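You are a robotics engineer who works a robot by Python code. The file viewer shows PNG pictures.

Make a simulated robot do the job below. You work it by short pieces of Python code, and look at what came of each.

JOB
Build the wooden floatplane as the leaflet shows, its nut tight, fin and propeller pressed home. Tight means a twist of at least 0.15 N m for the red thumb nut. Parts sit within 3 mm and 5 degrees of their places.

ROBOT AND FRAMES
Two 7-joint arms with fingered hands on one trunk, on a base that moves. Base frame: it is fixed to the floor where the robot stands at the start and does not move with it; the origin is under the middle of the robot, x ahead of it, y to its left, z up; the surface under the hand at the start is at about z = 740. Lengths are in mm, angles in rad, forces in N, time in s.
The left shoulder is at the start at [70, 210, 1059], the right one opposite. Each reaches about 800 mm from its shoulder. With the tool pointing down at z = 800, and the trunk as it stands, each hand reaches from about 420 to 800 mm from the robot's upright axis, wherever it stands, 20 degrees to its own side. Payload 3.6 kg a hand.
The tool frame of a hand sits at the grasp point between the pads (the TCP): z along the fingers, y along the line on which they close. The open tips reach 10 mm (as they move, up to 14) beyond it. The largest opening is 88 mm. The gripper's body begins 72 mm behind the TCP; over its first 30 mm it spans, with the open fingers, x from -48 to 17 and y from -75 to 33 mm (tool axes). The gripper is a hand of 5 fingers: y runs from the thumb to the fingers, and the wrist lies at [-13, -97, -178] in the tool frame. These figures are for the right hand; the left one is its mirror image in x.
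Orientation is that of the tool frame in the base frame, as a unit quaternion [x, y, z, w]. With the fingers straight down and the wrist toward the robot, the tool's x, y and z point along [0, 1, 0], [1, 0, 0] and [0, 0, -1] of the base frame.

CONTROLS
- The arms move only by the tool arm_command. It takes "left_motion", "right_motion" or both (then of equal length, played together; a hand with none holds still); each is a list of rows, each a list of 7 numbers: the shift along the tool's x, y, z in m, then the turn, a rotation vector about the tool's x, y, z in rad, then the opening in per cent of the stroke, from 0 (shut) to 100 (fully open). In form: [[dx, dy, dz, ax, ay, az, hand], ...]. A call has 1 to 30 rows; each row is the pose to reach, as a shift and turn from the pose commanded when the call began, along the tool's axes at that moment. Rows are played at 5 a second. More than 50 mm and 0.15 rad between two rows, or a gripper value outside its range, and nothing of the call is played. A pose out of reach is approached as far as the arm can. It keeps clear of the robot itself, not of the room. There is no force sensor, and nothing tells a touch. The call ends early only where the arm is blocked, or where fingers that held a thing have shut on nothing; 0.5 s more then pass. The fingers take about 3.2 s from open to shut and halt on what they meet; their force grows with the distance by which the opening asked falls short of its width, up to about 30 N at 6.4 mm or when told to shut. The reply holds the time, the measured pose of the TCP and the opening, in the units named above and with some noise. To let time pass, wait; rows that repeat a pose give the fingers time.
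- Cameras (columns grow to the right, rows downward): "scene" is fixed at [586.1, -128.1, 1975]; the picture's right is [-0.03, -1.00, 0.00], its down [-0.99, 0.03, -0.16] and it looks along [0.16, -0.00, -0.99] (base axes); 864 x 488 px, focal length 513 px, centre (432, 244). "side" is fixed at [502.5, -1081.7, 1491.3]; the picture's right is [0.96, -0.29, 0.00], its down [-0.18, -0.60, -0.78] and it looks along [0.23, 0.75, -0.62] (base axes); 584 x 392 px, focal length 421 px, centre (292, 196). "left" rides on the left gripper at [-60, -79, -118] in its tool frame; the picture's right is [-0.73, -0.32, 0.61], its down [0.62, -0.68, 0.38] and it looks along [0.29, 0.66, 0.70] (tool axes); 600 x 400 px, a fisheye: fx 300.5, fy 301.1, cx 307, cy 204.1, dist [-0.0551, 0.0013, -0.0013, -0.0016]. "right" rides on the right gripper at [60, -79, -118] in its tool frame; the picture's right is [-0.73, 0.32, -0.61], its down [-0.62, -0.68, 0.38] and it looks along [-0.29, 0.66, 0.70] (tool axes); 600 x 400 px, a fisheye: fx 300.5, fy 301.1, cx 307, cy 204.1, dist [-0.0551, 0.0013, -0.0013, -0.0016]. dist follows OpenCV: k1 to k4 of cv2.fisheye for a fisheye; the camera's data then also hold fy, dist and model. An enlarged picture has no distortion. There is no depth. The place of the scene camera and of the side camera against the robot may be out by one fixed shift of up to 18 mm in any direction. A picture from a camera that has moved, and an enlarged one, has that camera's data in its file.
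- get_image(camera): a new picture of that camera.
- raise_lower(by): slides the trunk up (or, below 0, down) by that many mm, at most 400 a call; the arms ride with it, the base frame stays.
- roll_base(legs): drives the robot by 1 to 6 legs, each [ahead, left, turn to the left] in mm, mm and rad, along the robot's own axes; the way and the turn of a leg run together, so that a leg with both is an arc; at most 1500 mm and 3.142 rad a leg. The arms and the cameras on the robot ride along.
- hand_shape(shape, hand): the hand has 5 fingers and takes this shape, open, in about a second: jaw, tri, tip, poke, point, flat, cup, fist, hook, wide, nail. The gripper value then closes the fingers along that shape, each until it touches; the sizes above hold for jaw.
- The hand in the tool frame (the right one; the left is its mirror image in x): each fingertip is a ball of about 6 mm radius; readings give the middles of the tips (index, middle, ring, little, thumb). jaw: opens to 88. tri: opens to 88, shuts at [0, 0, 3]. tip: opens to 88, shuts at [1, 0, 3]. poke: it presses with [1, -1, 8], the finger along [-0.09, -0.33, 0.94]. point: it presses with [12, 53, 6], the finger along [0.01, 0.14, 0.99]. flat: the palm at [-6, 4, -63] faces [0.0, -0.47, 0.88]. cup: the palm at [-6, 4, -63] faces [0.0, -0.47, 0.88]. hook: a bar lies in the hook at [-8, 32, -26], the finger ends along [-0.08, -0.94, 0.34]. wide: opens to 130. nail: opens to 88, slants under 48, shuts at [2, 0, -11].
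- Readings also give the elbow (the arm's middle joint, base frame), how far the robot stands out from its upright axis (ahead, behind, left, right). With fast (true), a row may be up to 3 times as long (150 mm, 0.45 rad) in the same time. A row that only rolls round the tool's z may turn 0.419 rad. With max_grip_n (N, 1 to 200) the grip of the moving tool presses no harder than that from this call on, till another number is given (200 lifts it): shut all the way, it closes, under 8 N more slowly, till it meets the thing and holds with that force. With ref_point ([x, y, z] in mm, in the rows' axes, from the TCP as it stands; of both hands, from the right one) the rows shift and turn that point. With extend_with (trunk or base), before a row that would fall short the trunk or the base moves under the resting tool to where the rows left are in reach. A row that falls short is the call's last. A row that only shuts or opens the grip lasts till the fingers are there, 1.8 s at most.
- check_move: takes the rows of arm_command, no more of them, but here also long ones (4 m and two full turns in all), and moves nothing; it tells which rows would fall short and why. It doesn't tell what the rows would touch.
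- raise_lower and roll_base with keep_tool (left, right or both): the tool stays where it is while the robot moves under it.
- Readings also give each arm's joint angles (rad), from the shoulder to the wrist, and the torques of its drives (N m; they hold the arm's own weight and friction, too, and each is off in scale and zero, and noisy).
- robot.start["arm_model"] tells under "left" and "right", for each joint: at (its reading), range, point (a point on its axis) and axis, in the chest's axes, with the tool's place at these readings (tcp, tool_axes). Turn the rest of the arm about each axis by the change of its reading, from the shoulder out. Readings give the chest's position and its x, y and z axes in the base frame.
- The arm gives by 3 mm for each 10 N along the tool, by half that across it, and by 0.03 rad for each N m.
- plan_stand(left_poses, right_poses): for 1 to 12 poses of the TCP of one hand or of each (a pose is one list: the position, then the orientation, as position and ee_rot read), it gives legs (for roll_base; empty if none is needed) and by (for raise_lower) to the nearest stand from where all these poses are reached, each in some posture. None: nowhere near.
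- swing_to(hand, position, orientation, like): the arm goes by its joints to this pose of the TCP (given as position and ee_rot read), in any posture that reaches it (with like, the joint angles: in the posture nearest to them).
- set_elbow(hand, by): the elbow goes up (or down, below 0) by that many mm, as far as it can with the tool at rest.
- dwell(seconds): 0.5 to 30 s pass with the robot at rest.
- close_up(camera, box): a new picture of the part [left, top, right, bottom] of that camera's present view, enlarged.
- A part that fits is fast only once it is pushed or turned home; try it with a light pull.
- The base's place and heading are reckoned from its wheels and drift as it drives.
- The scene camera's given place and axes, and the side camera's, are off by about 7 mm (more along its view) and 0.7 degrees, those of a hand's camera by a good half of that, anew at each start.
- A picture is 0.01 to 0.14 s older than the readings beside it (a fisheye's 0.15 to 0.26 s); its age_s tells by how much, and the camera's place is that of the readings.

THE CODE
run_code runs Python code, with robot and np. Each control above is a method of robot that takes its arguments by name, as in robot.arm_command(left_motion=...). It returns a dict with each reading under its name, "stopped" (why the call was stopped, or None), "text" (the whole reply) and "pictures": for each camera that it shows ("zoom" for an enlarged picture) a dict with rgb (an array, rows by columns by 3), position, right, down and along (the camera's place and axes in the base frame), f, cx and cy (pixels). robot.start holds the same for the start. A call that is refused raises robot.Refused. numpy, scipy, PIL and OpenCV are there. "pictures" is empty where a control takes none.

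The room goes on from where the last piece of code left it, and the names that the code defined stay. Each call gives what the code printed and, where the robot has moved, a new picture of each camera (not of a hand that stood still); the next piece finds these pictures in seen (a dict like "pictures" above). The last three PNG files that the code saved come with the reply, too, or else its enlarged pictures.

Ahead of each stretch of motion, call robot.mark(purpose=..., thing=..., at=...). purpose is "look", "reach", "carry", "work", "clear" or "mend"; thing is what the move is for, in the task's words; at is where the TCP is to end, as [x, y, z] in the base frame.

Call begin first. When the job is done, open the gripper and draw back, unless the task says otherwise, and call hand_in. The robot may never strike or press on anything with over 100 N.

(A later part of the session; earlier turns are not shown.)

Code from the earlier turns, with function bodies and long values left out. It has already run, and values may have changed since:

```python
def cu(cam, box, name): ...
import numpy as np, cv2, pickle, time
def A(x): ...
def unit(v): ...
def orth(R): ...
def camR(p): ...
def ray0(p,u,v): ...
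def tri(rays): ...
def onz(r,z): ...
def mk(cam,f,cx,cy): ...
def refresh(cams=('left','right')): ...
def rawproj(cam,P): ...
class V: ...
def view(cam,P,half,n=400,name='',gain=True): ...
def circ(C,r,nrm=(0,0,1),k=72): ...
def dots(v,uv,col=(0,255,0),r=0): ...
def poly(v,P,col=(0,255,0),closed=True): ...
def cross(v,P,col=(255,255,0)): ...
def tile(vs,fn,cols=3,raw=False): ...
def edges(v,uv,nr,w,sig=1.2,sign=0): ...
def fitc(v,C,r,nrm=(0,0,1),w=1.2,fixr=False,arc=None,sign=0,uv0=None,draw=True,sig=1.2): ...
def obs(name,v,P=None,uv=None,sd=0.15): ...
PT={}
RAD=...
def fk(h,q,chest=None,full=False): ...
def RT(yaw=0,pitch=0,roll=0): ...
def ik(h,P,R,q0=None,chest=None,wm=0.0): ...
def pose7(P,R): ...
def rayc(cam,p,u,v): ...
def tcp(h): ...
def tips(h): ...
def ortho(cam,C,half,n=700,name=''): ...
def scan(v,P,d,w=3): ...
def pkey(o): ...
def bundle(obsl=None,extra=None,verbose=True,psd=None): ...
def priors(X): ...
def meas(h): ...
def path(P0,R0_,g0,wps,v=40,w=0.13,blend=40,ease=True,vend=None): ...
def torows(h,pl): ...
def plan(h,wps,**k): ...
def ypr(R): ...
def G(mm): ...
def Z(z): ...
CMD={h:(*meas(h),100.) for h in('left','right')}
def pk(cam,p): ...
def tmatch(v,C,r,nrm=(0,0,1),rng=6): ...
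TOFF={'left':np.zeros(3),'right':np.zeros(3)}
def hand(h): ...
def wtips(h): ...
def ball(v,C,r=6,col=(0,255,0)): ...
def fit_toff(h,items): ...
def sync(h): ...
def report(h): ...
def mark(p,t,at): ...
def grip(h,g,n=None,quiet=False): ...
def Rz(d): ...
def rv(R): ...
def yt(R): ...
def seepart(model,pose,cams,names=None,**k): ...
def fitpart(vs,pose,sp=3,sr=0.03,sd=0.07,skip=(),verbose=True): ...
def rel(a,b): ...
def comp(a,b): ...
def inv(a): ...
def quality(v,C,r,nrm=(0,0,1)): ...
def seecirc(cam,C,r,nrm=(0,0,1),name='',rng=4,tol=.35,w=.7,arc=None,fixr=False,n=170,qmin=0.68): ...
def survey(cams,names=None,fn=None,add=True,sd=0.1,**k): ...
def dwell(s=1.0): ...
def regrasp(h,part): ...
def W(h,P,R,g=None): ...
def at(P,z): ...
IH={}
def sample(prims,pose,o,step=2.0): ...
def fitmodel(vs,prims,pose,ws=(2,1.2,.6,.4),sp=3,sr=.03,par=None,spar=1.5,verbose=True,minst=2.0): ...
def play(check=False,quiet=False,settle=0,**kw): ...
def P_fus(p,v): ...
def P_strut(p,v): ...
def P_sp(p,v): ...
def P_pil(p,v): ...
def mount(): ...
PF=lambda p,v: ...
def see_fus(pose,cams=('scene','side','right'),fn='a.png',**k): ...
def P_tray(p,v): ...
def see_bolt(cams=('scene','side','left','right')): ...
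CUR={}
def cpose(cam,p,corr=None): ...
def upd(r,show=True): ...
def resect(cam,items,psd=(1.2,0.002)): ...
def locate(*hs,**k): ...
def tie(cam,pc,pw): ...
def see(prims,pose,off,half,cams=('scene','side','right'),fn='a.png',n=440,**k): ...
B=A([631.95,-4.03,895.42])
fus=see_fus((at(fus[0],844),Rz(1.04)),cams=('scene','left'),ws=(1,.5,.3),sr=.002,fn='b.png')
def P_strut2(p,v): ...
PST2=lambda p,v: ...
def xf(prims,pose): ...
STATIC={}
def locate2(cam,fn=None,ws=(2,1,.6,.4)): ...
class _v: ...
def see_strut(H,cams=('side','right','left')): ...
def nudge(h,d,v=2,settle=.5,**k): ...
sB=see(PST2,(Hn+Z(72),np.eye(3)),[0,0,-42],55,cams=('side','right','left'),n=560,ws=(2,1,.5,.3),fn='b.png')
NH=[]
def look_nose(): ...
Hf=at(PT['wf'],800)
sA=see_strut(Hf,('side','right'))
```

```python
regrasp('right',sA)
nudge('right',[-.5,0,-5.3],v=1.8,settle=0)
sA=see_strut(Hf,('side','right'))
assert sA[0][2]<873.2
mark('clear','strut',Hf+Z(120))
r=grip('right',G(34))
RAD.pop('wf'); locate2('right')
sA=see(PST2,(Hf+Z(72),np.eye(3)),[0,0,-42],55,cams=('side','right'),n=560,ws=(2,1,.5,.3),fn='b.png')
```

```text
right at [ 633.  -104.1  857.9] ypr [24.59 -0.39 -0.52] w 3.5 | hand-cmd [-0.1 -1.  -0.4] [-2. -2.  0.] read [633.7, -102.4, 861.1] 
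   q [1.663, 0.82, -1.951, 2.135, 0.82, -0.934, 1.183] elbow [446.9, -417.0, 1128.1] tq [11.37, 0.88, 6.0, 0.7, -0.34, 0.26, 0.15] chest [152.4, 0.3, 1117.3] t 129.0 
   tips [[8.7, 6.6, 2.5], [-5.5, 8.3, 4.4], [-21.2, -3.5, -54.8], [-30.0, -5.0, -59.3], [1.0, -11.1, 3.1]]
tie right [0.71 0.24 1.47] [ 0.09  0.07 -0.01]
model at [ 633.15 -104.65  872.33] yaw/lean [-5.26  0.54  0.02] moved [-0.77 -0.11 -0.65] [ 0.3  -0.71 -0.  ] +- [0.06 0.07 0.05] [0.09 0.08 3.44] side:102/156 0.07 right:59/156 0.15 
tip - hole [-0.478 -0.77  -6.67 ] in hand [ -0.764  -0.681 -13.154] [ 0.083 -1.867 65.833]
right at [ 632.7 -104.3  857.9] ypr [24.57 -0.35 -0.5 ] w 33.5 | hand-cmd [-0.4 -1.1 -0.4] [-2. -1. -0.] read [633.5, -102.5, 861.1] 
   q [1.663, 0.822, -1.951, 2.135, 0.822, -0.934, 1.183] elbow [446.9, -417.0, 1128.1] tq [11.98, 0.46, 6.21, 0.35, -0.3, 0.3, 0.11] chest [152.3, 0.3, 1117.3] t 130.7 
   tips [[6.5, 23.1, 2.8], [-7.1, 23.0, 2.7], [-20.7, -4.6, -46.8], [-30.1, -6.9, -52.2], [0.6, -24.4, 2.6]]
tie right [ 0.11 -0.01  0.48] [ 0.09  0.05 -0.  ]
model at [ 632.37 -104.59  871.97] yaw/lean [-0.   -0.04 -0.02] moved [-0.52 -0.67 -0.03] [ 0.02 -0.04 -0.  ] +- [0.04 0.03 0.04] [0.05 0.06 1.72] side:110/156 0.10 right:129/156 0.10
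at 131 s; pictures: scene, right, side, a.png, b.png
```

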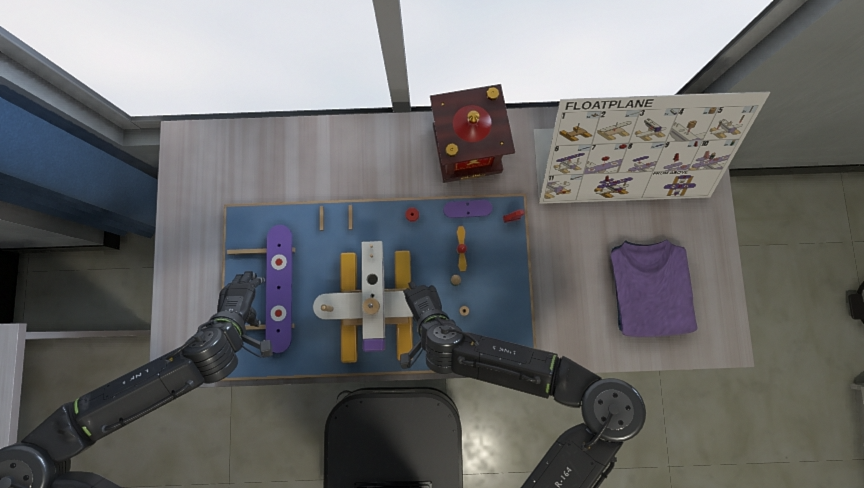

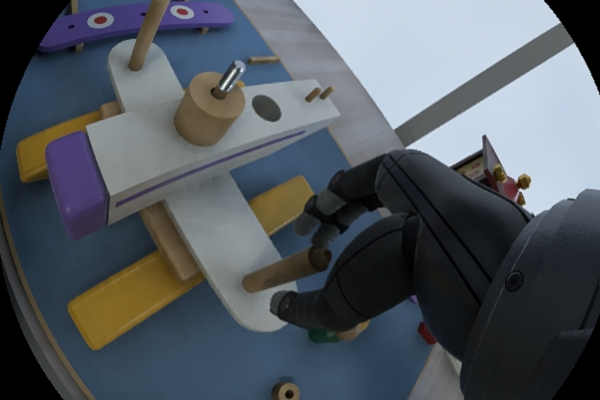

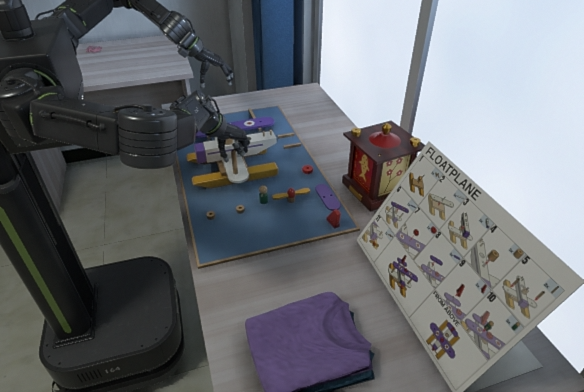

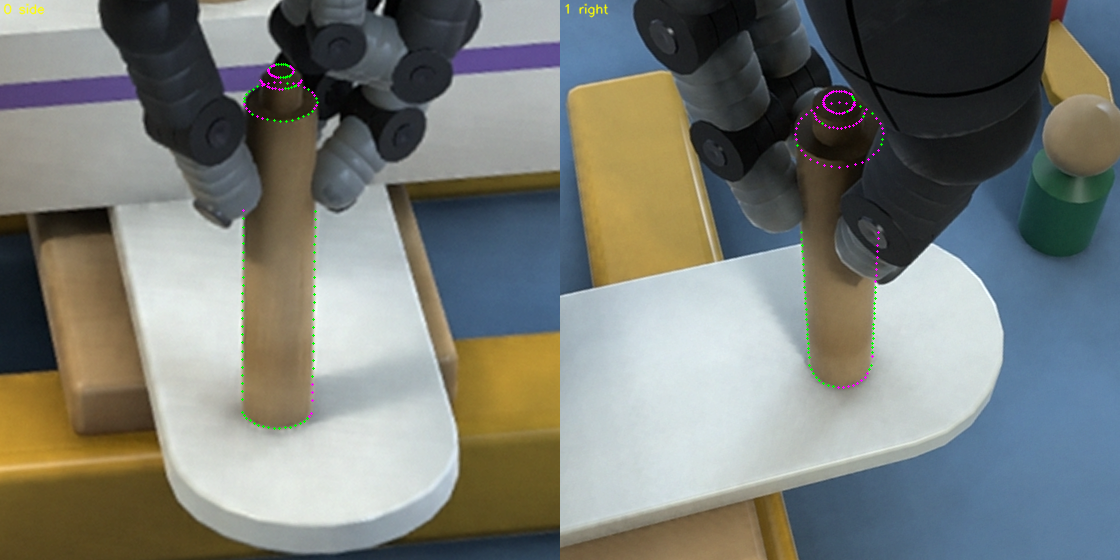

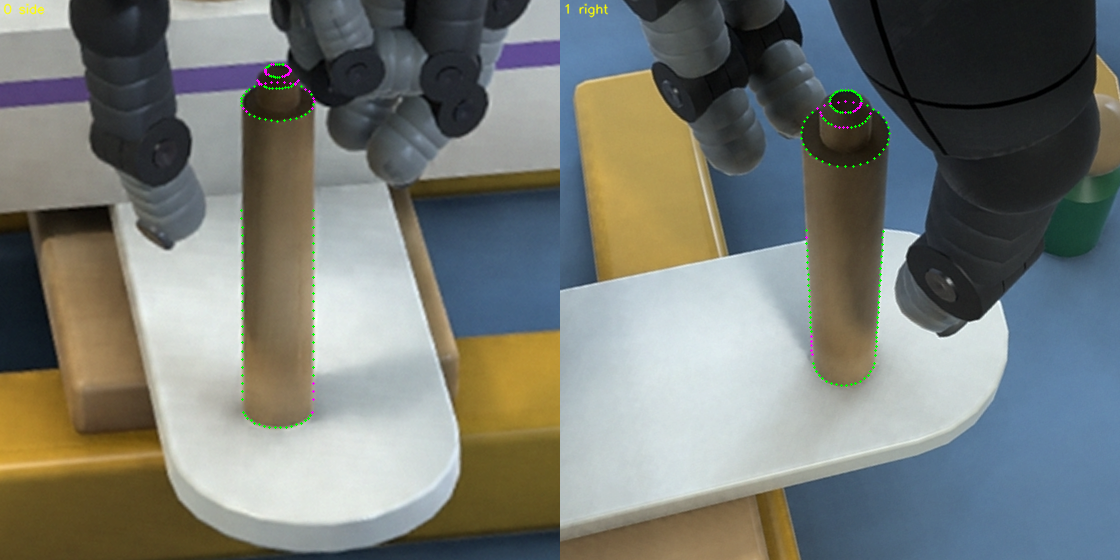

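```python
sync('right'); locate2('left'); sync('left')
ex=unit(PT['uw_f']-PT['uw_n']); ex[2]=0; yaw_u=np.degrees(np.arctan2(ex[1],ex[0]))-90
Pg=PT['uw_c']-3*ex-Z(1.8); Rg=RT(yaw_u)
mark('reach','upper wing',Pg)
P0=CMD['right'][0]
pr=plan('right',[(at(P0,930),None,None),([790,-190,930],RT(45),G(46))],v=[22,30],blend=25)
pl=plan('left',[(Pg+Z(85),RT(yaw_u+10),None),(Pg+Z(28),Rg,G(74))],v=[35,22])
play(check=True,left=pl,right=pr)
r=play(left=pl,right=pr,settle=.5)
locate2('left'); report('left')
T=wtips('left'); vs=[]
for cam,P,hf in [('left',T[4],15),('left',T[1],28),('side',T.mean(0),55),('scene',T.mean(0),55)]:
    v=view(cam,P,hf,550); ball(v,T); vs.append(v)
tile(vs,'a.png',2)
```

```text
tie left [-0.24 -0.63 -0.92] [-0.01 -0.11  0.04]
15 rows: every row is in reach
left fingertips at the last pose, as now bent (base frame): [[675.0, 182.0, 789.0], [689.0, 182.0, 789.0], [703.0, 183.0, 793.0], [716.0, 183.0, 806.0], [678.0, 269.0, 791.0]]
right fingertips at the last pose, as now bent (base frame): [[802.0, -168.0, 929.0], [812.0, -177.0, 929.0], [801.0, -208.0, 979.0], [807.0, -215.0, 984.0], [773.0, -206.0, 929.0]]
left at [677.9 227.4 793.1] ypr [-88.58  -0.26   0.08] w 75.4 | hand-cmd [-0.8  2.2 -0.1] [-4. -1.  4.] read [680.1, 226.4, 792.7] 
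   q [1.436, 0.871, -1.847, 1.358, 2.26, -0.946, -1.4] elbow [436.9, 427.5, 1084.0] tq [14.25, 1.5, 5.44, 1.67, 0.45, 0.07, -0.05] chest [153.7, 1.0, 1121.4] t 134.7 
   tips [[-4.6, 42.5, 3.8], [9.0, 42.9, 4.3], [23.4, 43.1, -0.5], [35.6, 42.8, -13.0], [-0.4, -44.0, 3.2]]
right at [ 793.1 -187.9  928.4] ypr [44.93  0.1  -0.15] w 45.7 | hand-cmd [ 3.1  2.1 -1.6] [-3. -1. -1.] read [792.0, -187.6, 932.6] 
   q [1.66, 0.73, -1.751, 1.297, 1.847, -0.846, -0.305] elbow [469.1, -394.9, 1138.8] tq [15.53, 0.15, 6.53, -0.46, 0.18, 0.56, 0.12] chest [153.7, 1.0, 1121.4] t 134.7 
   tips [[6.8, 29.3, 3.5], [-6.7, 29.0, 2.8], [-20.7, -4.6, -46.8], [-30.9, -7.3, -51.3], [-0.6, -29.3, 3.3]]
tie left [ 0.39 -1.54 -1.25] [ 0.08  0.1  -0.09]
left at [678.  226.  791.6] ypr [-88.67  -0.18  -0.02] w 75.4 | hand-cmd [-0.7  0.7 -1.6] [-3.  0.  3.] read [680.1, 226.4, 792.7] 
   q [1.436, 0.871, -1.847, 1.358, 2.26, -0.946, -1.4] elbow [436.9, 427.5, 1084.0] tq [14.25, 1.5, 5.44, 1.67, 0.45, 0.07, -0.05] chest [153.7, 1.0, 1121.4] t 134.7 
   tips [[-4.6, 42.5, 3.8], [9.0, 42.9, 4.3], [23.4, 43.1, -0.5], [35.6, 42.8, -13.0], [-0.4, -44.0, 3.2]]
at 135 s; pictures: scene, right, left, side, a.png
```

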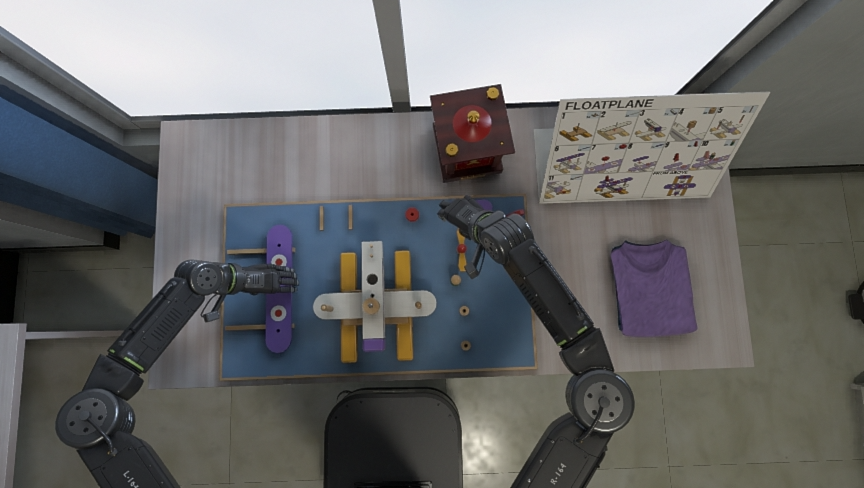

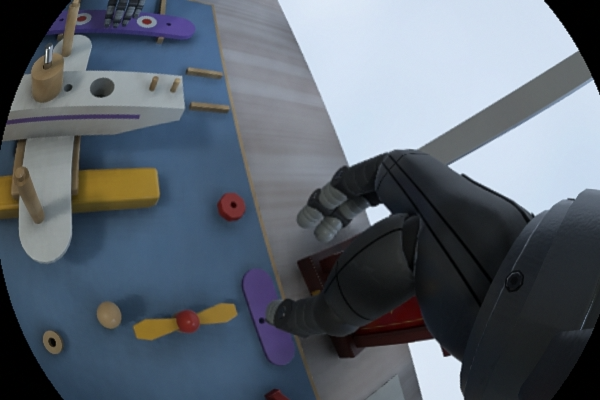

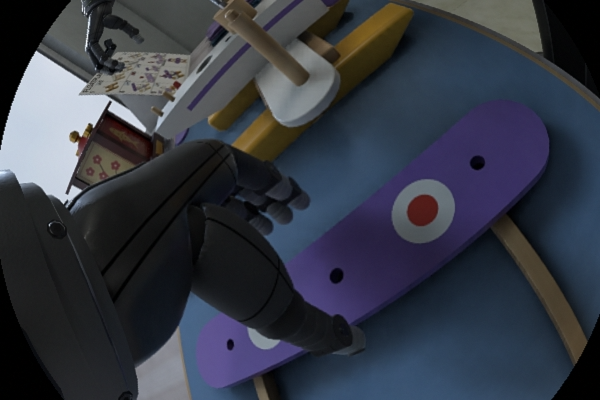

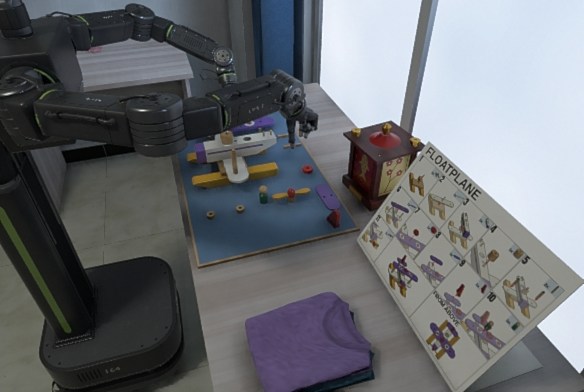

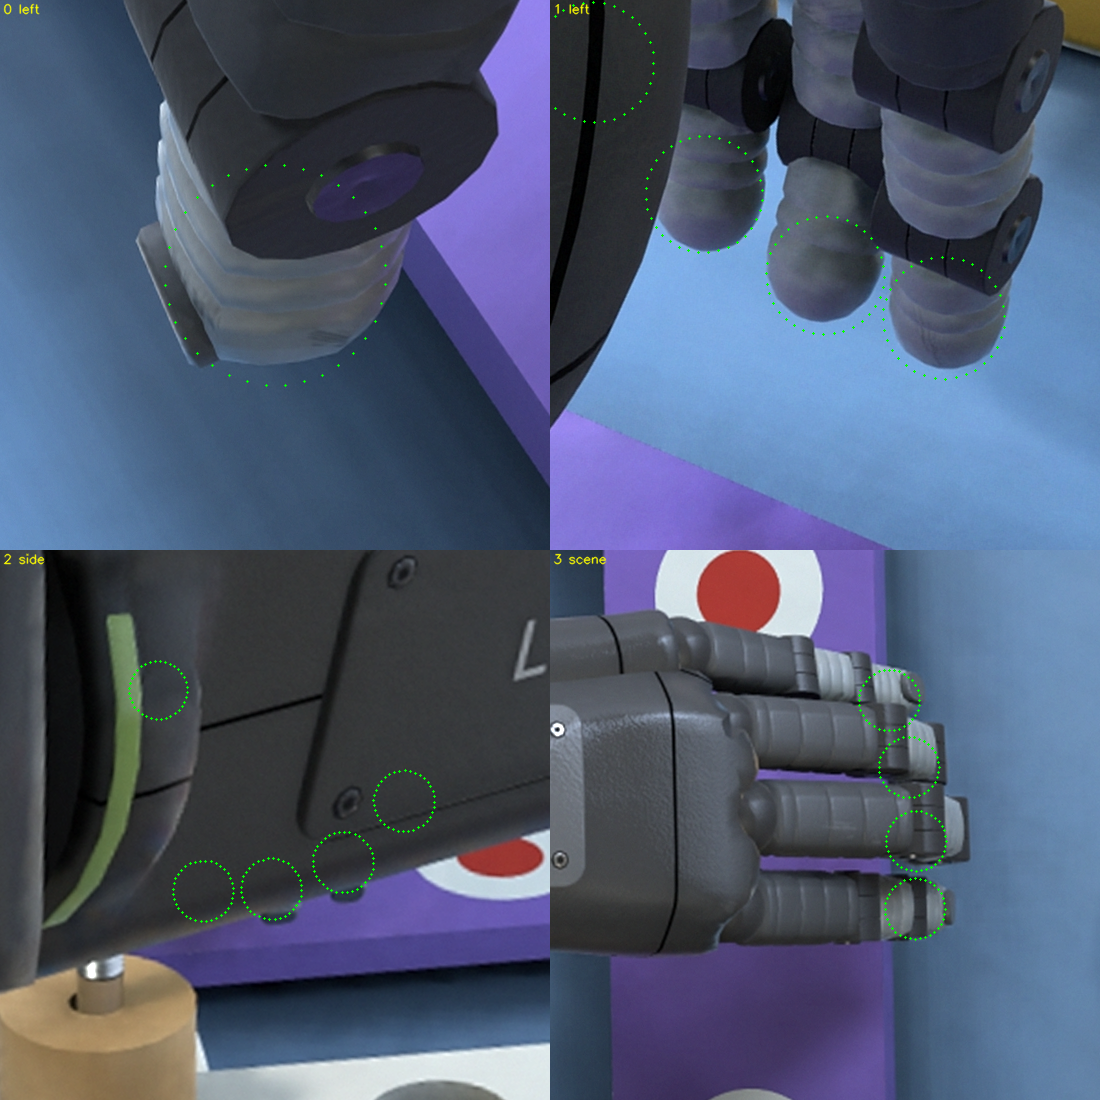

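```python
TOFF['left']=TOFF['left']+[0,1.0,0]
locate2('right')
PTOP=[('circ',[0,0,0],7.0),('circ',[0,0,5.4],4.0),('circ',[0,0,7],2.4),('cyl',[0,0,-70],[0,0,-2],7.0,24)]
sA=see(PTOP,sA,[0,0,-20],40,cams=('scene','side','right'),ws=(1,.5,.3),sr=.004,fn='b.png')
sB=see(PTOP,sB,[0,0,-20],40,cams=('scene','left','right'),ws=(1,.5,.3),sr=.004,fn='c.png')
see_bolt()
def P_uw(p,v):
    return [('circ',[0,0,0],4.65),('circ',[0,100,0],4.45),('circ',[0,-100,0],4.45),('circ',[0,60,.3],9.0),('circ',[0,-60,.3],9.0),('circ',[0,60,.15],18.),('circ',[0,-60,.15],18.),('line',[29,-115,0],[29,115,0],50),('line',[-29,-115,0],[-29,115,0],50)]
def see_uw(pose,cams=('scene','left','right'),fn='a.png',**k):
    vs=[view(c,pose[0]+pose[1]@A([0,dy,0]),50,480) for dy in(-72,72) for c in cams]
    out=fitmodel(vs,P_uw,pose,**k); tile(vs,fn,len(cams)); return out
uw=see_uw((PT['uw_c'],Rz(yaw_u)),ws=(1,.5,.3))
for n in list(RAD):
    if n.startswith('uw'): RAD.pop(n)
STATIC.pop('uw'); STATIC['sA']=(PTOP[3:],sA); STATIC['sB']=(PTOP[3:],sB)
sync('left')
r=play(left=plan('left',[(Pg,Rg,None)],v=14),quiet=True)
r=grip('left',G(53),200)
locate2('left')
uw=see_uw(uw,ws=(3,2,1,.5,.3))
```

```text
tie right [-0.96  0.03  0.17] [0.04 0.   0.06]
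model at [ 632.3  -104.62  872.01] yaw/lean [ 0.    0.01 -0.06] moved [-0.07 -0.03  0.04] [0.04 0.06 0.  ] +- [0.02 0.03 0.04] [0.07 0.04 0.23] scene:144/156 0.07 side:112/156 0.11 right:111/156 0.12 
model at [629.13  96.26 872.2 ] yaw/lean [-0.    0.02  0.12] moved [ 0.06 -0.06  0.13] [-0.15  0.05 -0.  ] +- [0.02 0.03 0.02] [0.13 0.04 0.23] scene:134/156 0.06 left:102/156 0.06 right:118/156 0.09 
bolt [('scene', array([631.95,  -4.03, 895.42]))]
model at [681.74 225.3  767.09] yaw/lean [-88.81  -0.01  -0.08] moved [-0.   -0.03  0.06] [ 0.08 -0.01  0.01] +- [0.02 0.01 0.02] [0.05 0.01 0.01] scene:147/352 0.07 left:148/352 0.06 right:123/352 0.08 scene:115/352 0.07 left:78/352 0.03 right:145/352 0.05 
left at [677.5 226.7 765.2] ypr [-88.66   0.26   0.  ] w 54.5 | hand-cmd [-1.3  1.5 -0. ] [5. 0. 3.] read [680.2, 226.6, 767.8] 
   q [1.375, 0.841, -1.834, 1.306, 2.255, -0.927, -1.436] elbow [438.8, 421.3, 1069.2] tq [14.34, 1.48, 5.1, 1.64, 0.26, 0.16, -0.06] chest [153.6, 0.9, 1121.4] t 137.7 
   tips [[-4.7, 34.0, 4.1], [8.3, 33.6, 1.9], [23.0, 33.7, -0.5], [36.4, 30.7, -9.8], [0.2, -32.7, 2.2]]
tie left [1.78 0.78 1.18] [ 0.23  0.11 -0.22]
model at [681.36 225.6  765.86] yaw/lean [-87.08  -0.28  -0.24] moved [-0.38  0.3  -1.23] [ 0.15 -0.27  1.73] +- [0.02 0.02 0.03] [0.08 0.03 0.02] scene:148/352 0.09 left:71/352 0.15 right:22/352 0.17 scene:114/352 0.07 left:14/352 0.18 right:56/352 0.14
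at 138 s; pictures: scene, left, side, b.png, c.png, a.png
```

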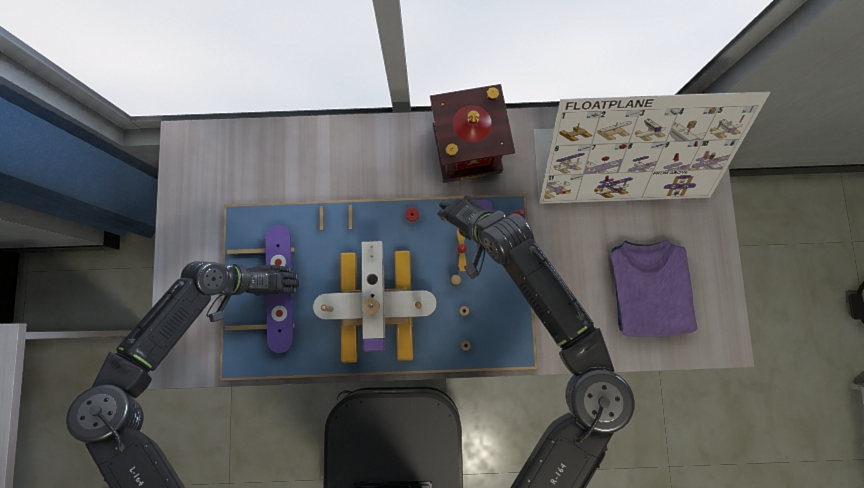

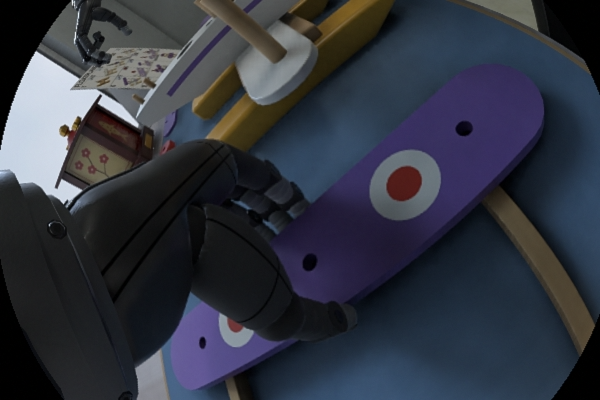

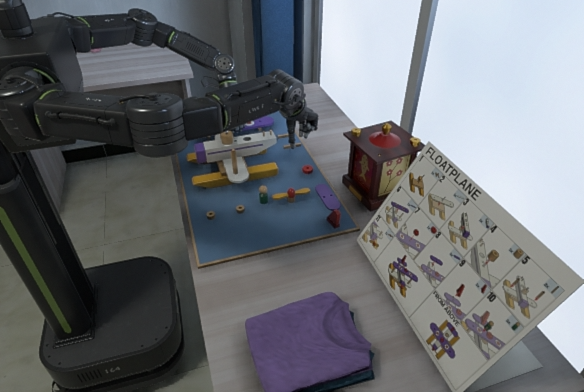

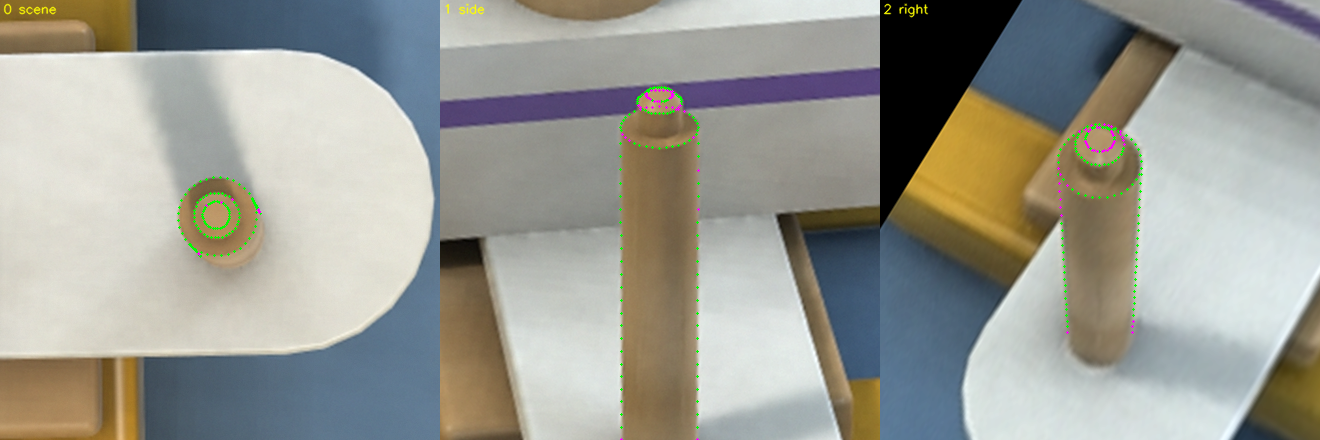

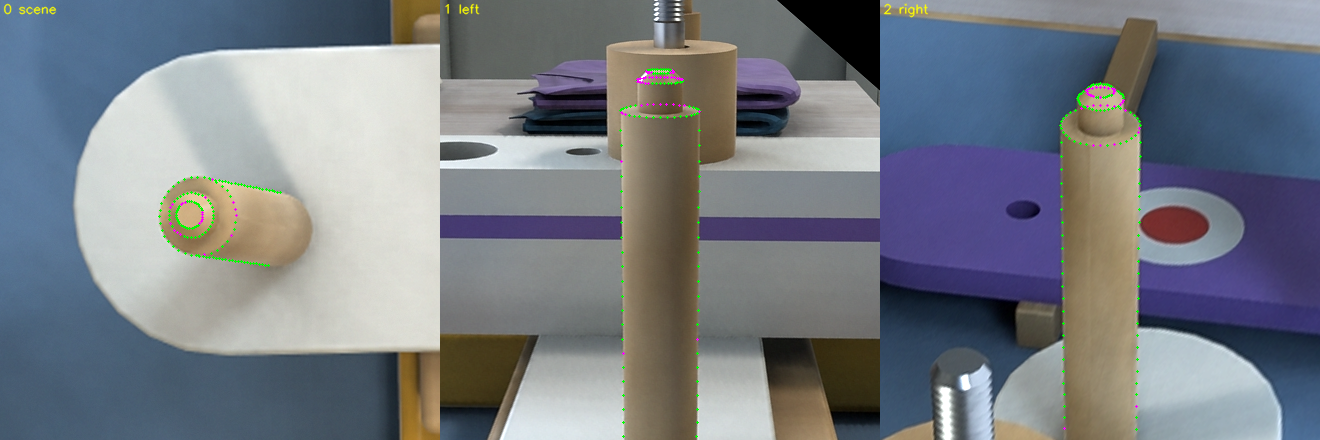

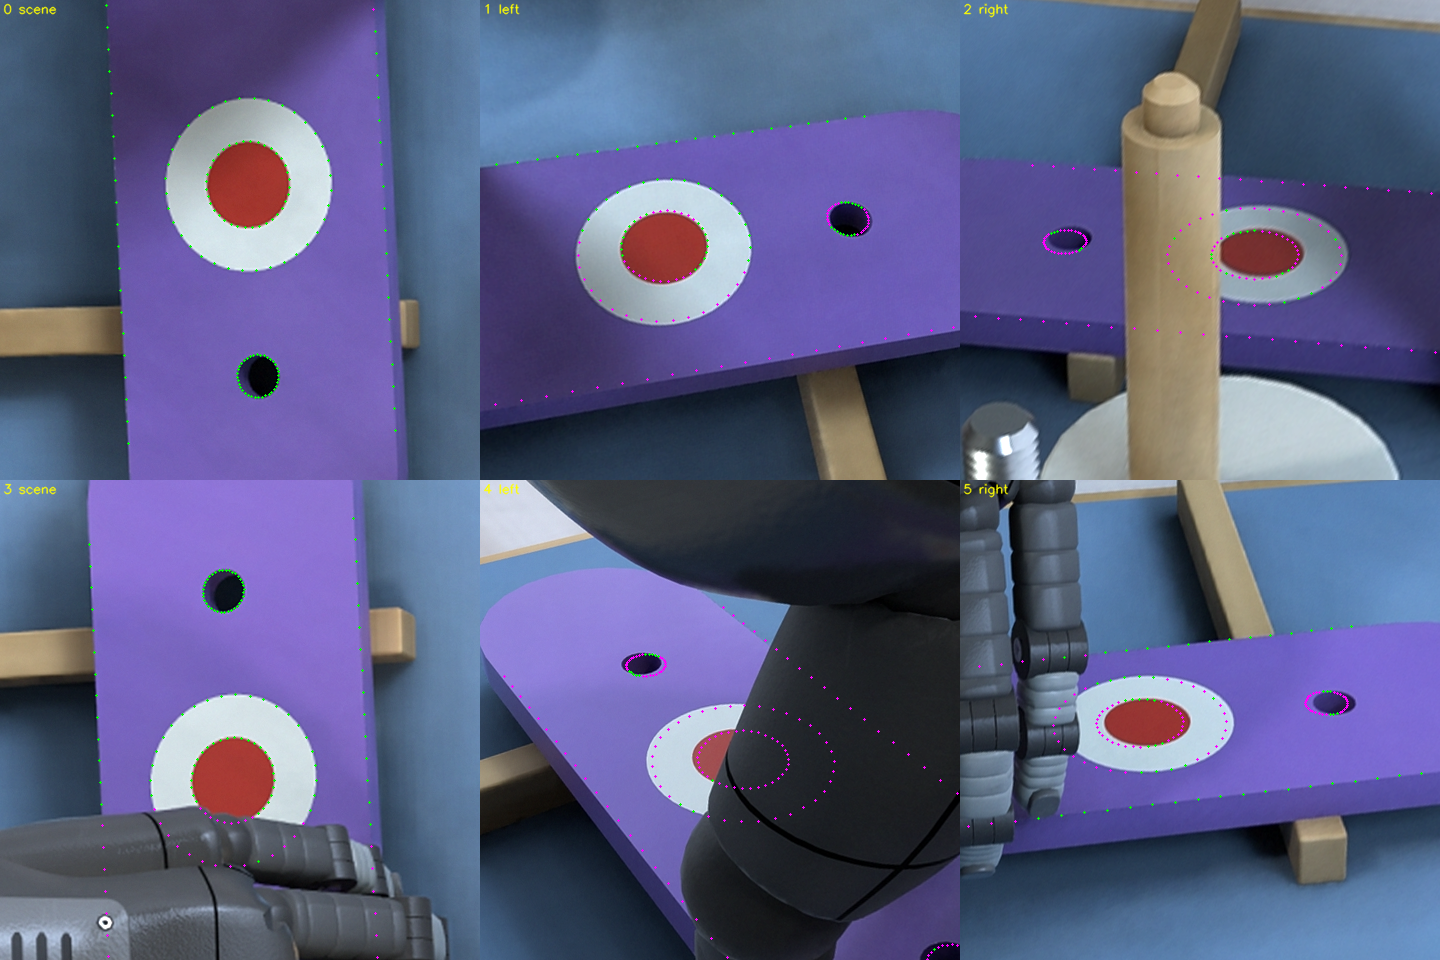

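```python
CUR.pop('left',None)
uc=see_uw(uw,cams=('left',),ws=(3,2,1,.5,.3),fn='b.png')
print(regrasp('left',uc)[0])
d=sB[0]-sA[0]; yaw_w=np.degrees(np.arctan2(d[1],d[0]))-90; Cw=A([631.45,-4.1,879]); print(yaw_w)
T=W('left',at(Cw,895.4+7+6),Rz(yaw_w)); mark('carry','upper wing',T[0]-Z(29))
P0=CMD['left'][0]
pl=plan('left',[(P0+Z(50),None,None),([672,215,945],RT(-60),None),(T[0]+[0,25,32],T[1],None),T],v=[22,38,36,14],w=0.12,blend=[30,50,25])
r=play(left=pl,settle=1)
locate2('left'); locate2('right')
uw=see_uw(comp(hand('left'),IH['left']),ws=(3,2,1,.5,.3))
def uw_err(uw):
    print('c-bolt',uw[0]+uw[1]@Z(-7)-B,'A',uw[0]+uw[1]@A([0,-100,-7])-sA[0]-Z(7),'B',uw[0]+uw[1]@A([0,100,-7])-sB[0]-Z(7))
uw_err(uw)
```

```text
model at [680.21 226.   766.45] yaw/lean [-87.03  -0.02  -0.06] moved [-1.15  0.41  0.59] [-0.17  0.26  0.05] +- [0.03 0.04 0.06] [0.1  0.04 0.03] left:146/352 0.06 left:96/352 0.03 
[ 2.726  0.769 -1.248]
0.9020210347569702
left at [631.6  -7.7 908.5] ypr [-1.01  0.23  0.11] w 54.0 | hand-cmd [ 0.9 -0.9  1.3] [ 2.  1. -5.] read [633.3, -7.6, 909.4] 
   q [1.922, 0.286, -2.03, 1.99, 1.061, -1.211, 1.847] elbow [506.2, 272.7, 1209.8] tq [14.01, 1.28, 5.57, 0.24, -0.48, -0.16, -0.05] chest [153.1, -0.7, 1118.1] t 143.3 
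   tips [[-5.4, 34.7, 2.7], [10.4, 32.9, 3.6], [22.5, 33.5, -0.5], [36.4, 30.1, -9.8], [-0.2, -33.5, 1.9]]
tie left [ 0.5  -1.27 -1.45] [-0.1   0.01 -0.1 ]
tie right [-0.35  0.32 -0.26] [ 0.05 -0.03  0.03]
model at [631.88  -6.49 907.79] yaw/lean [-0.02 -0.1   0.49] moved [-1.11  0.13 -0.35] [-0.52 -0.15 -0.54] +- [0.02 0.02 0.02] [0.02 0.09 0.01] scene:17/352 0.18 left:143/352 0.07 right:160/352 0.07 scene:13/352 0.16 left:94/352 0.07 right:114/352 0.15 
c-bolt [-0.062 -2.517  5.369] A [-0.44  -1.923 22.634] B [ 2.785 -2.813 20.731]
at 143 s; pictures: scene, left, side, b.png, a.png
```

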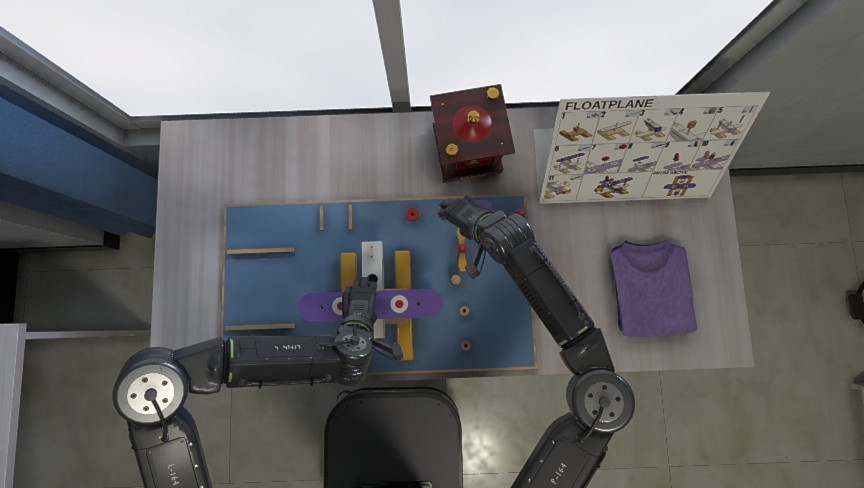

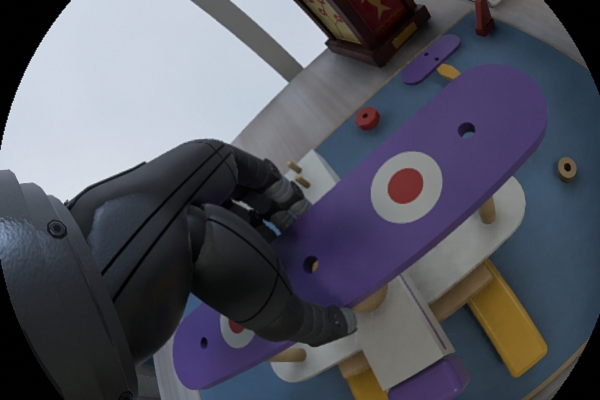

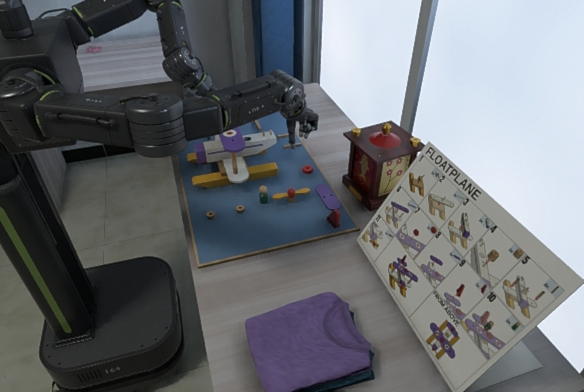

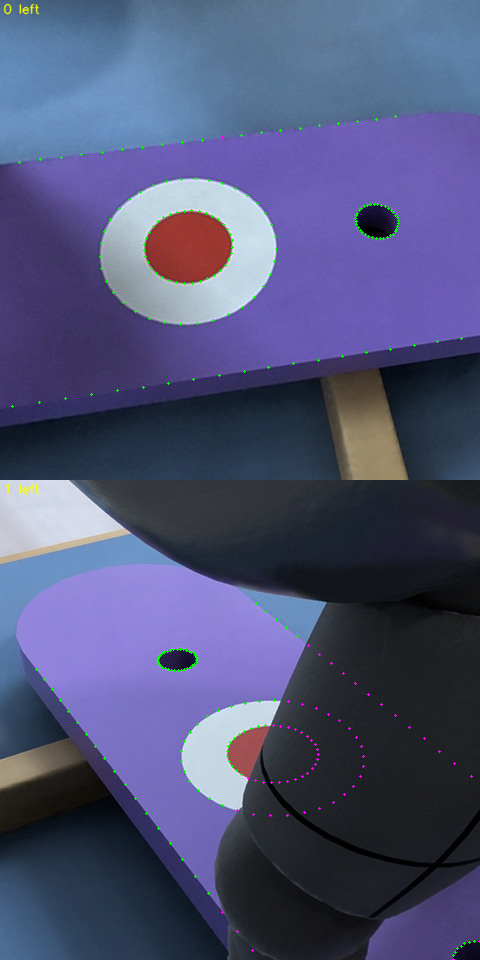

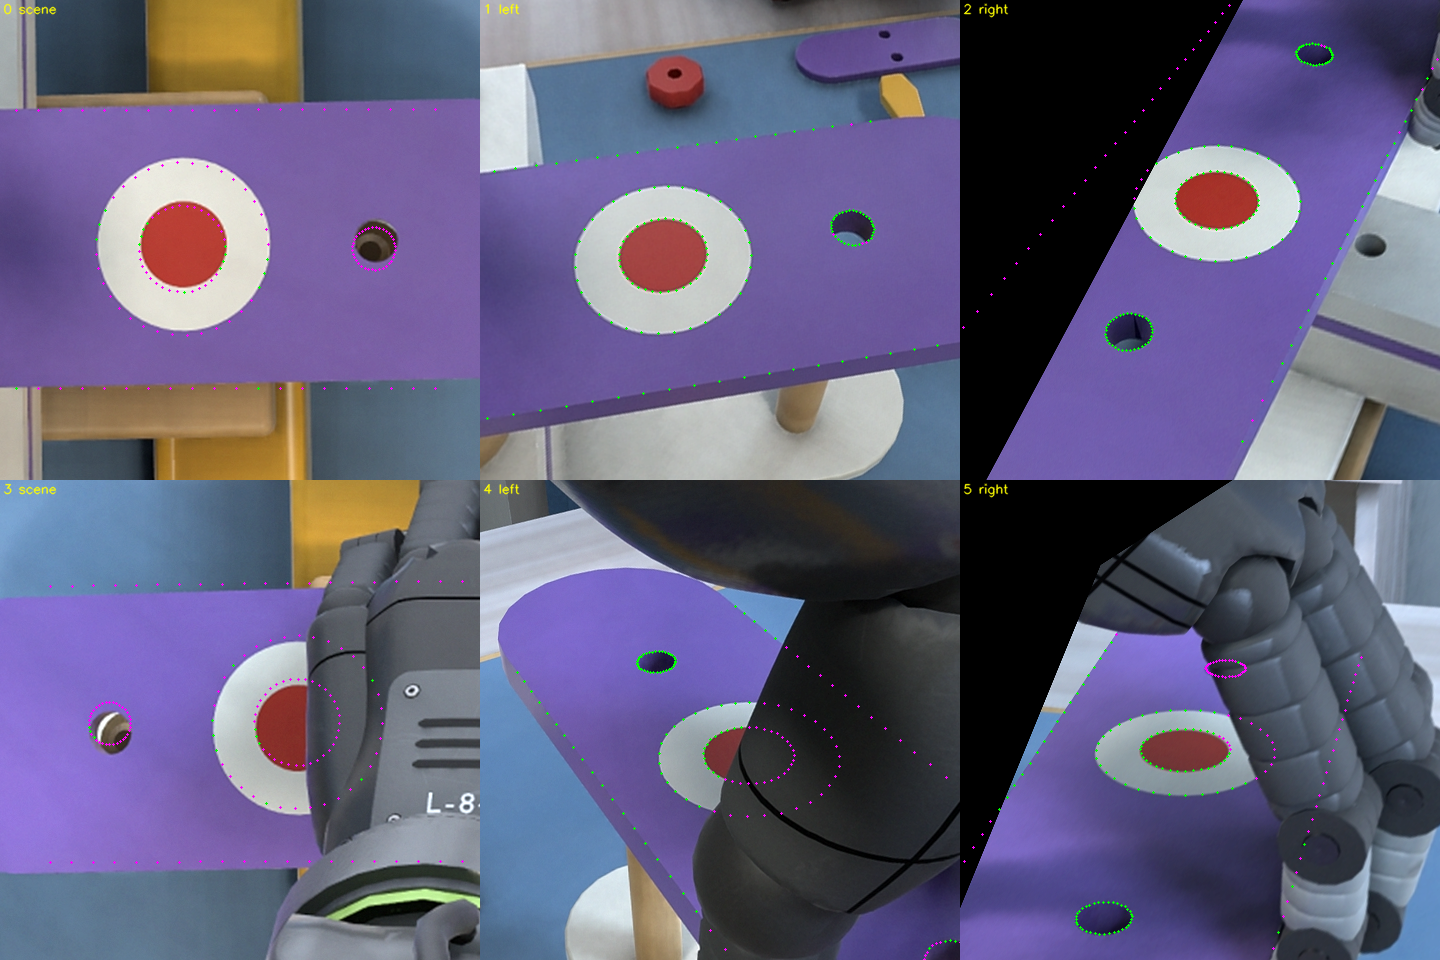

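```python
uw=(uw[0],Rz(0.5)@uw[1]); regrasp('left',uw)
r=play(left=plan('left',[W('left',A([631.8,-4.7,895.4+7+1.0]),Rz(yaw_w))],v=1.6,ease=False),settle=.5)
def uw_now():
    locate2('left'); locate2('right')
    a=see_uw(comp(hand('left'),IH['left']),cams=('left','right'),ws=(3,2,1,.5,.3),fn='b.png'); uw_err(a)
    b=see_uw(a,cams=('scene','side'),ws=(3,2,1,.5,.3),sp=.5,sr=.015); uw_err(b); return a,b
a,b=uw_now()
```

```text
left at [631.8  -7.3 903.5] ypr [-0.59  0.32  0.48] w 54.2 | hand-cmd [-0.3  0.3  1. ] [-0. -1.  2.] read [633.2, -7.0, 904.4] 
   q [1.915, 0.279, -2.035, 1.984, 1.059, -1.218, 1.85] elbow [509.0, 269.6, 1204.1] tq [14.02, 1.22, 5.56, 0.15, -0.49, -0.17, -0.08] chest [153.2, -0.7, 1118.1] t 144.9 
   tips [[-5.4, 34.7, 2.7], [8.9, 33.6, 3.7], [22.5, 33.5, -0.5], [36.4, 30.1, -9.8], [1.4, -34.2, 1.9]]
tie left [ 0.63 -0.64 -0.61] [ 0.1   0.02 -0.1 ]
tie right [-0.34  0.33 -0.26] [ 0.05 -0.02  0.03]
model at [631.84  -4.82 904.1 ] yaw/lean [ 0.21 -0.19 -0.03] moved [-0.31  0.2   0.2 ] [-0.04 -0.17 -0.7 ] +- [0.02 0.03 0.02] [0.02 0.08 0.01] left:144/352 0.08 right:164/352 0.08 left:97/352 0.09 right:118/352 0.10 
c-bolt [-0.084 -0.788  1.681] A [-0.071 -0.198 18.03 ] B [ 2.374 -1.082 17.962]
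model at [631.94  -4.73 904.06] yaw/lean [ 0.21 -0.34 -0.17] moved [ 0.09  0.09 -0.04] [ 0.14 -0.15  0.01] +- [0.02 0.03 0.09] [0.06 0.19 0.01] scene:146/352 0.11 side:140/352 0.11 scene:98/352 0.07 side:6/352 0.21 
c-bolt [ 0.027 -0.676  1.638] A [ 0.048 -0.085 17.742] B [ 2.475 -0.97  18.163]
at 145 s; pictures: scene, left, side, b.png, a.png
```

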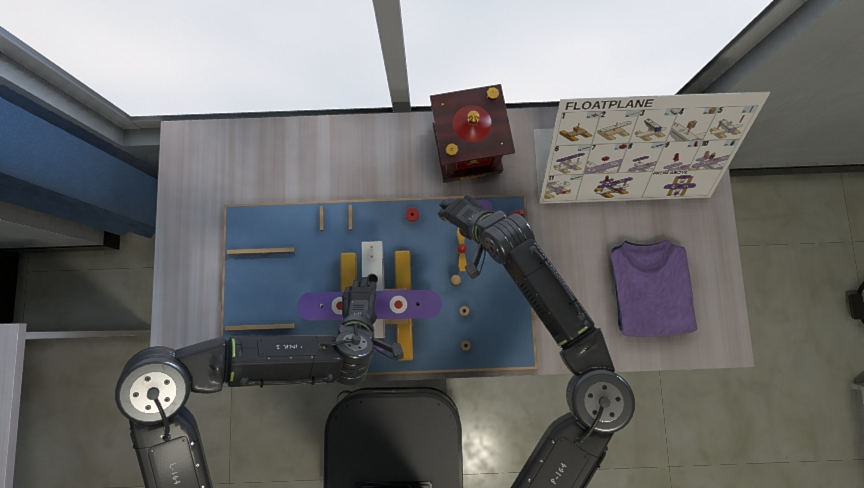

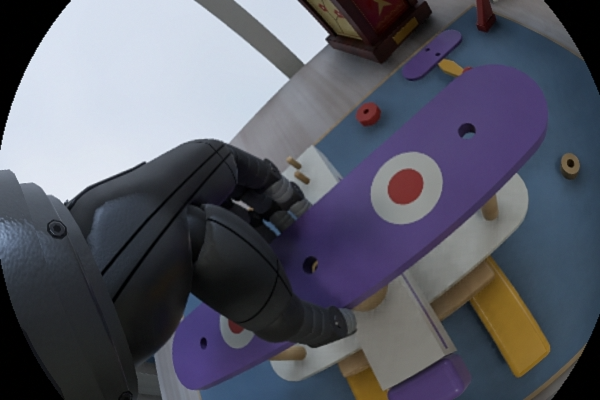

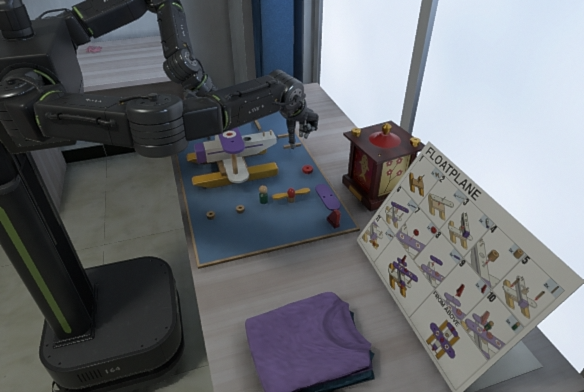

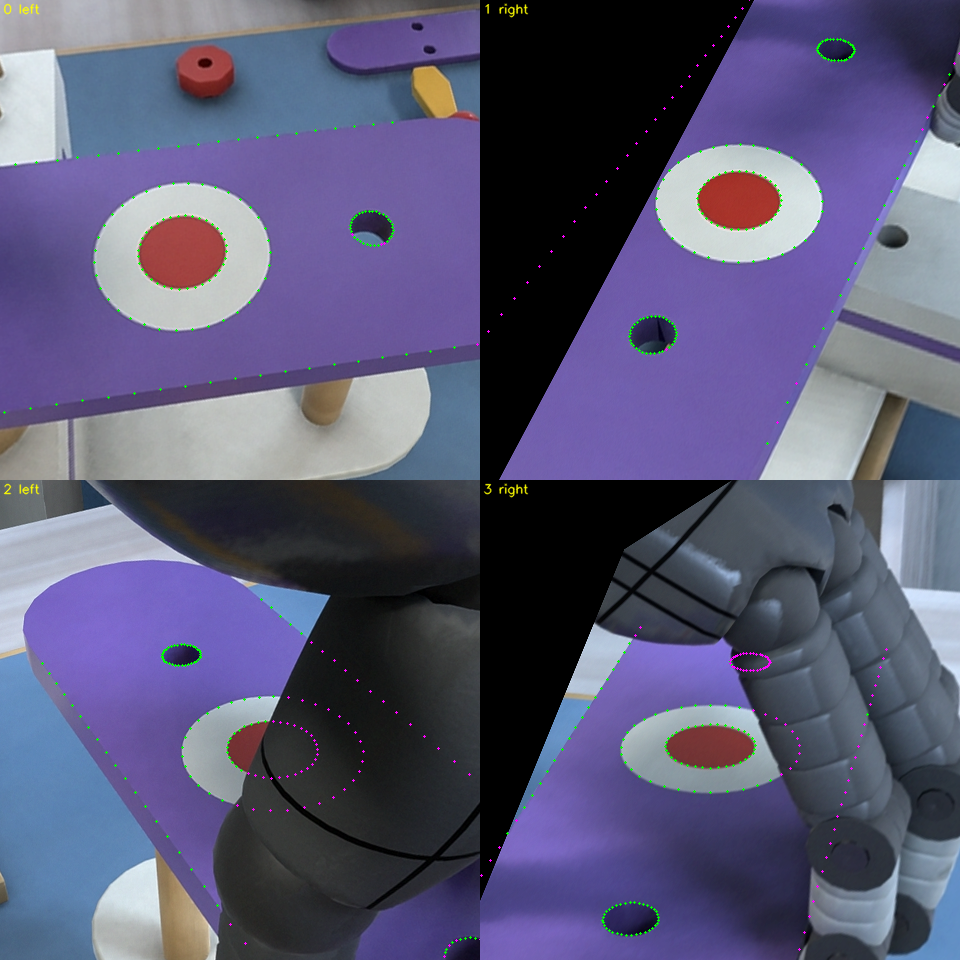

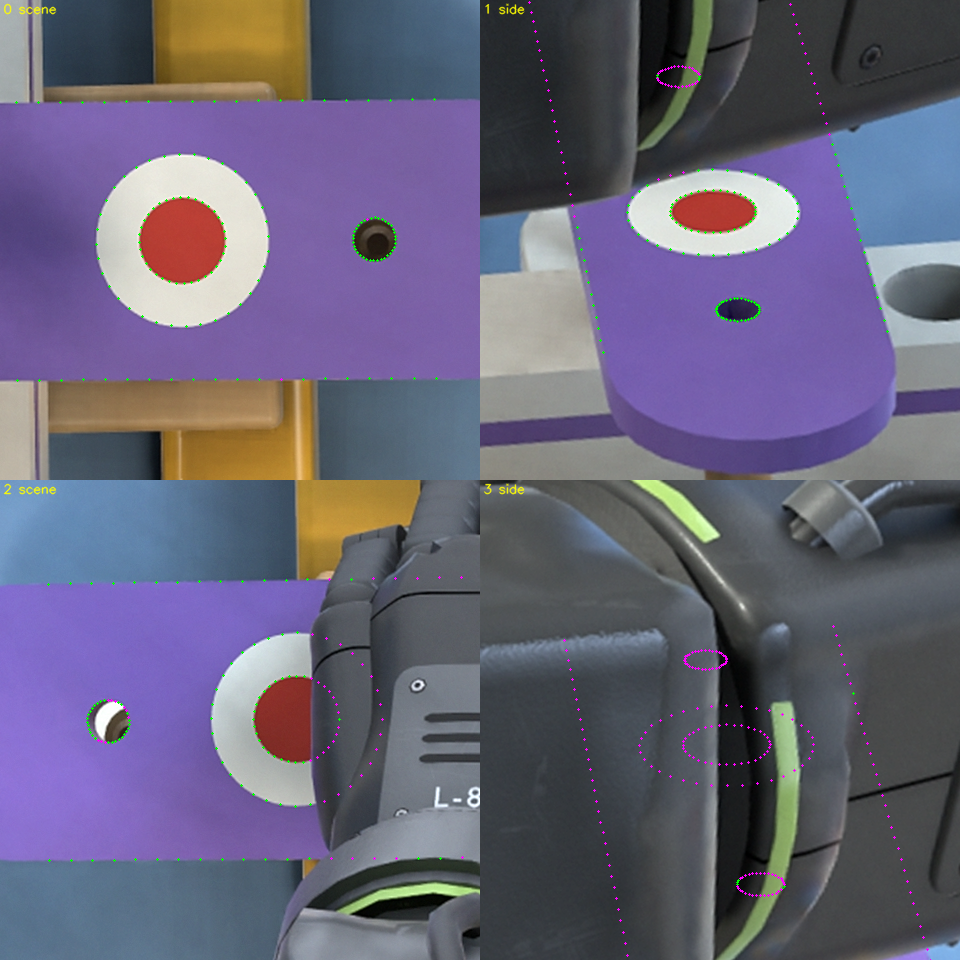

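```python
regrasp('left',(a[0],Rz(0.2)@a[1]))
r=play(left=plan('left',[W('left',A([631.8,-4.3,899]),Rz(yaw_w)),W('left',A([631.5,-4.2,888.2]),Rz(yaw_w))],v=[2,3.5],blend=0),settle=.5)
a,b=uw_now()
```

```text
left at [631.3  -6.2 887.3] ypr [-0.24  0.42  0.58] w 54.5 | hand-cmd [-0.8  1.   0.2] [ 1. -2. -1.] read [632.6, -5.1, 888.2] 
   q [1.88, 0.274, -2.054, 1.981, 1.018, -1.22, 1.881] elbow [511.2, 267.6, 1197.2] tq [14.09, 0.67, 5.55, 0.41, -0.48, -0.19, -0.07] chest [153.2, -0.7, 1118.1] t 147.4 
   tips [[-5.4, 34.4, 4.1], [8.9, 33.6, 3.7], [22.5, 33.5, -0.5], [36.4, 30.1, -9.8], [-0.1, -32.5, 3.7]]
tie left [ 0.25 -0.11 -0.85] [0.03 0.01 0.1 ]
tie right [-0.29  0.28 -0.22] [ 0.05 -0.02  0.03]
model at [631.44  -3.44 887.22] yaw/lean [ 1.58  0.39 -0.97] moved [ 0.64 -0.36 -0.37] [0.9  0.49 0.63] +- [0.02 0.03 0.03] [0.02 0.09 0.01] left:145/352 0.11 right:143/352 0.14 left:95/352 0.05 right:93/352 0.06 
c-bolt [ -0.56    0.711 -15.203] A [ 1.845  1.354 -0.501] B [-0.496  0.366  2.724]
model at [631.39  -3.28 887.23] yaw/lean [ 1.6   0.07 -1.47] moved [-0.04  0.15  0.02] [ 0.51 -0.32  0.01] +- [0.02 0.03 0.07] [0.05 0.14 0.01] scene:141/352 0.12 side:151/352 0.09 scene:107/352 0.09 side:17/352 0.13 
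c-bolt [ -0.565   0.926 -15.185] A [ 1.877  1.588 -1.353] B [-0.537  0.561  3.613]
at 147 s; pictures: scene, left, side, b.png, a.png
```

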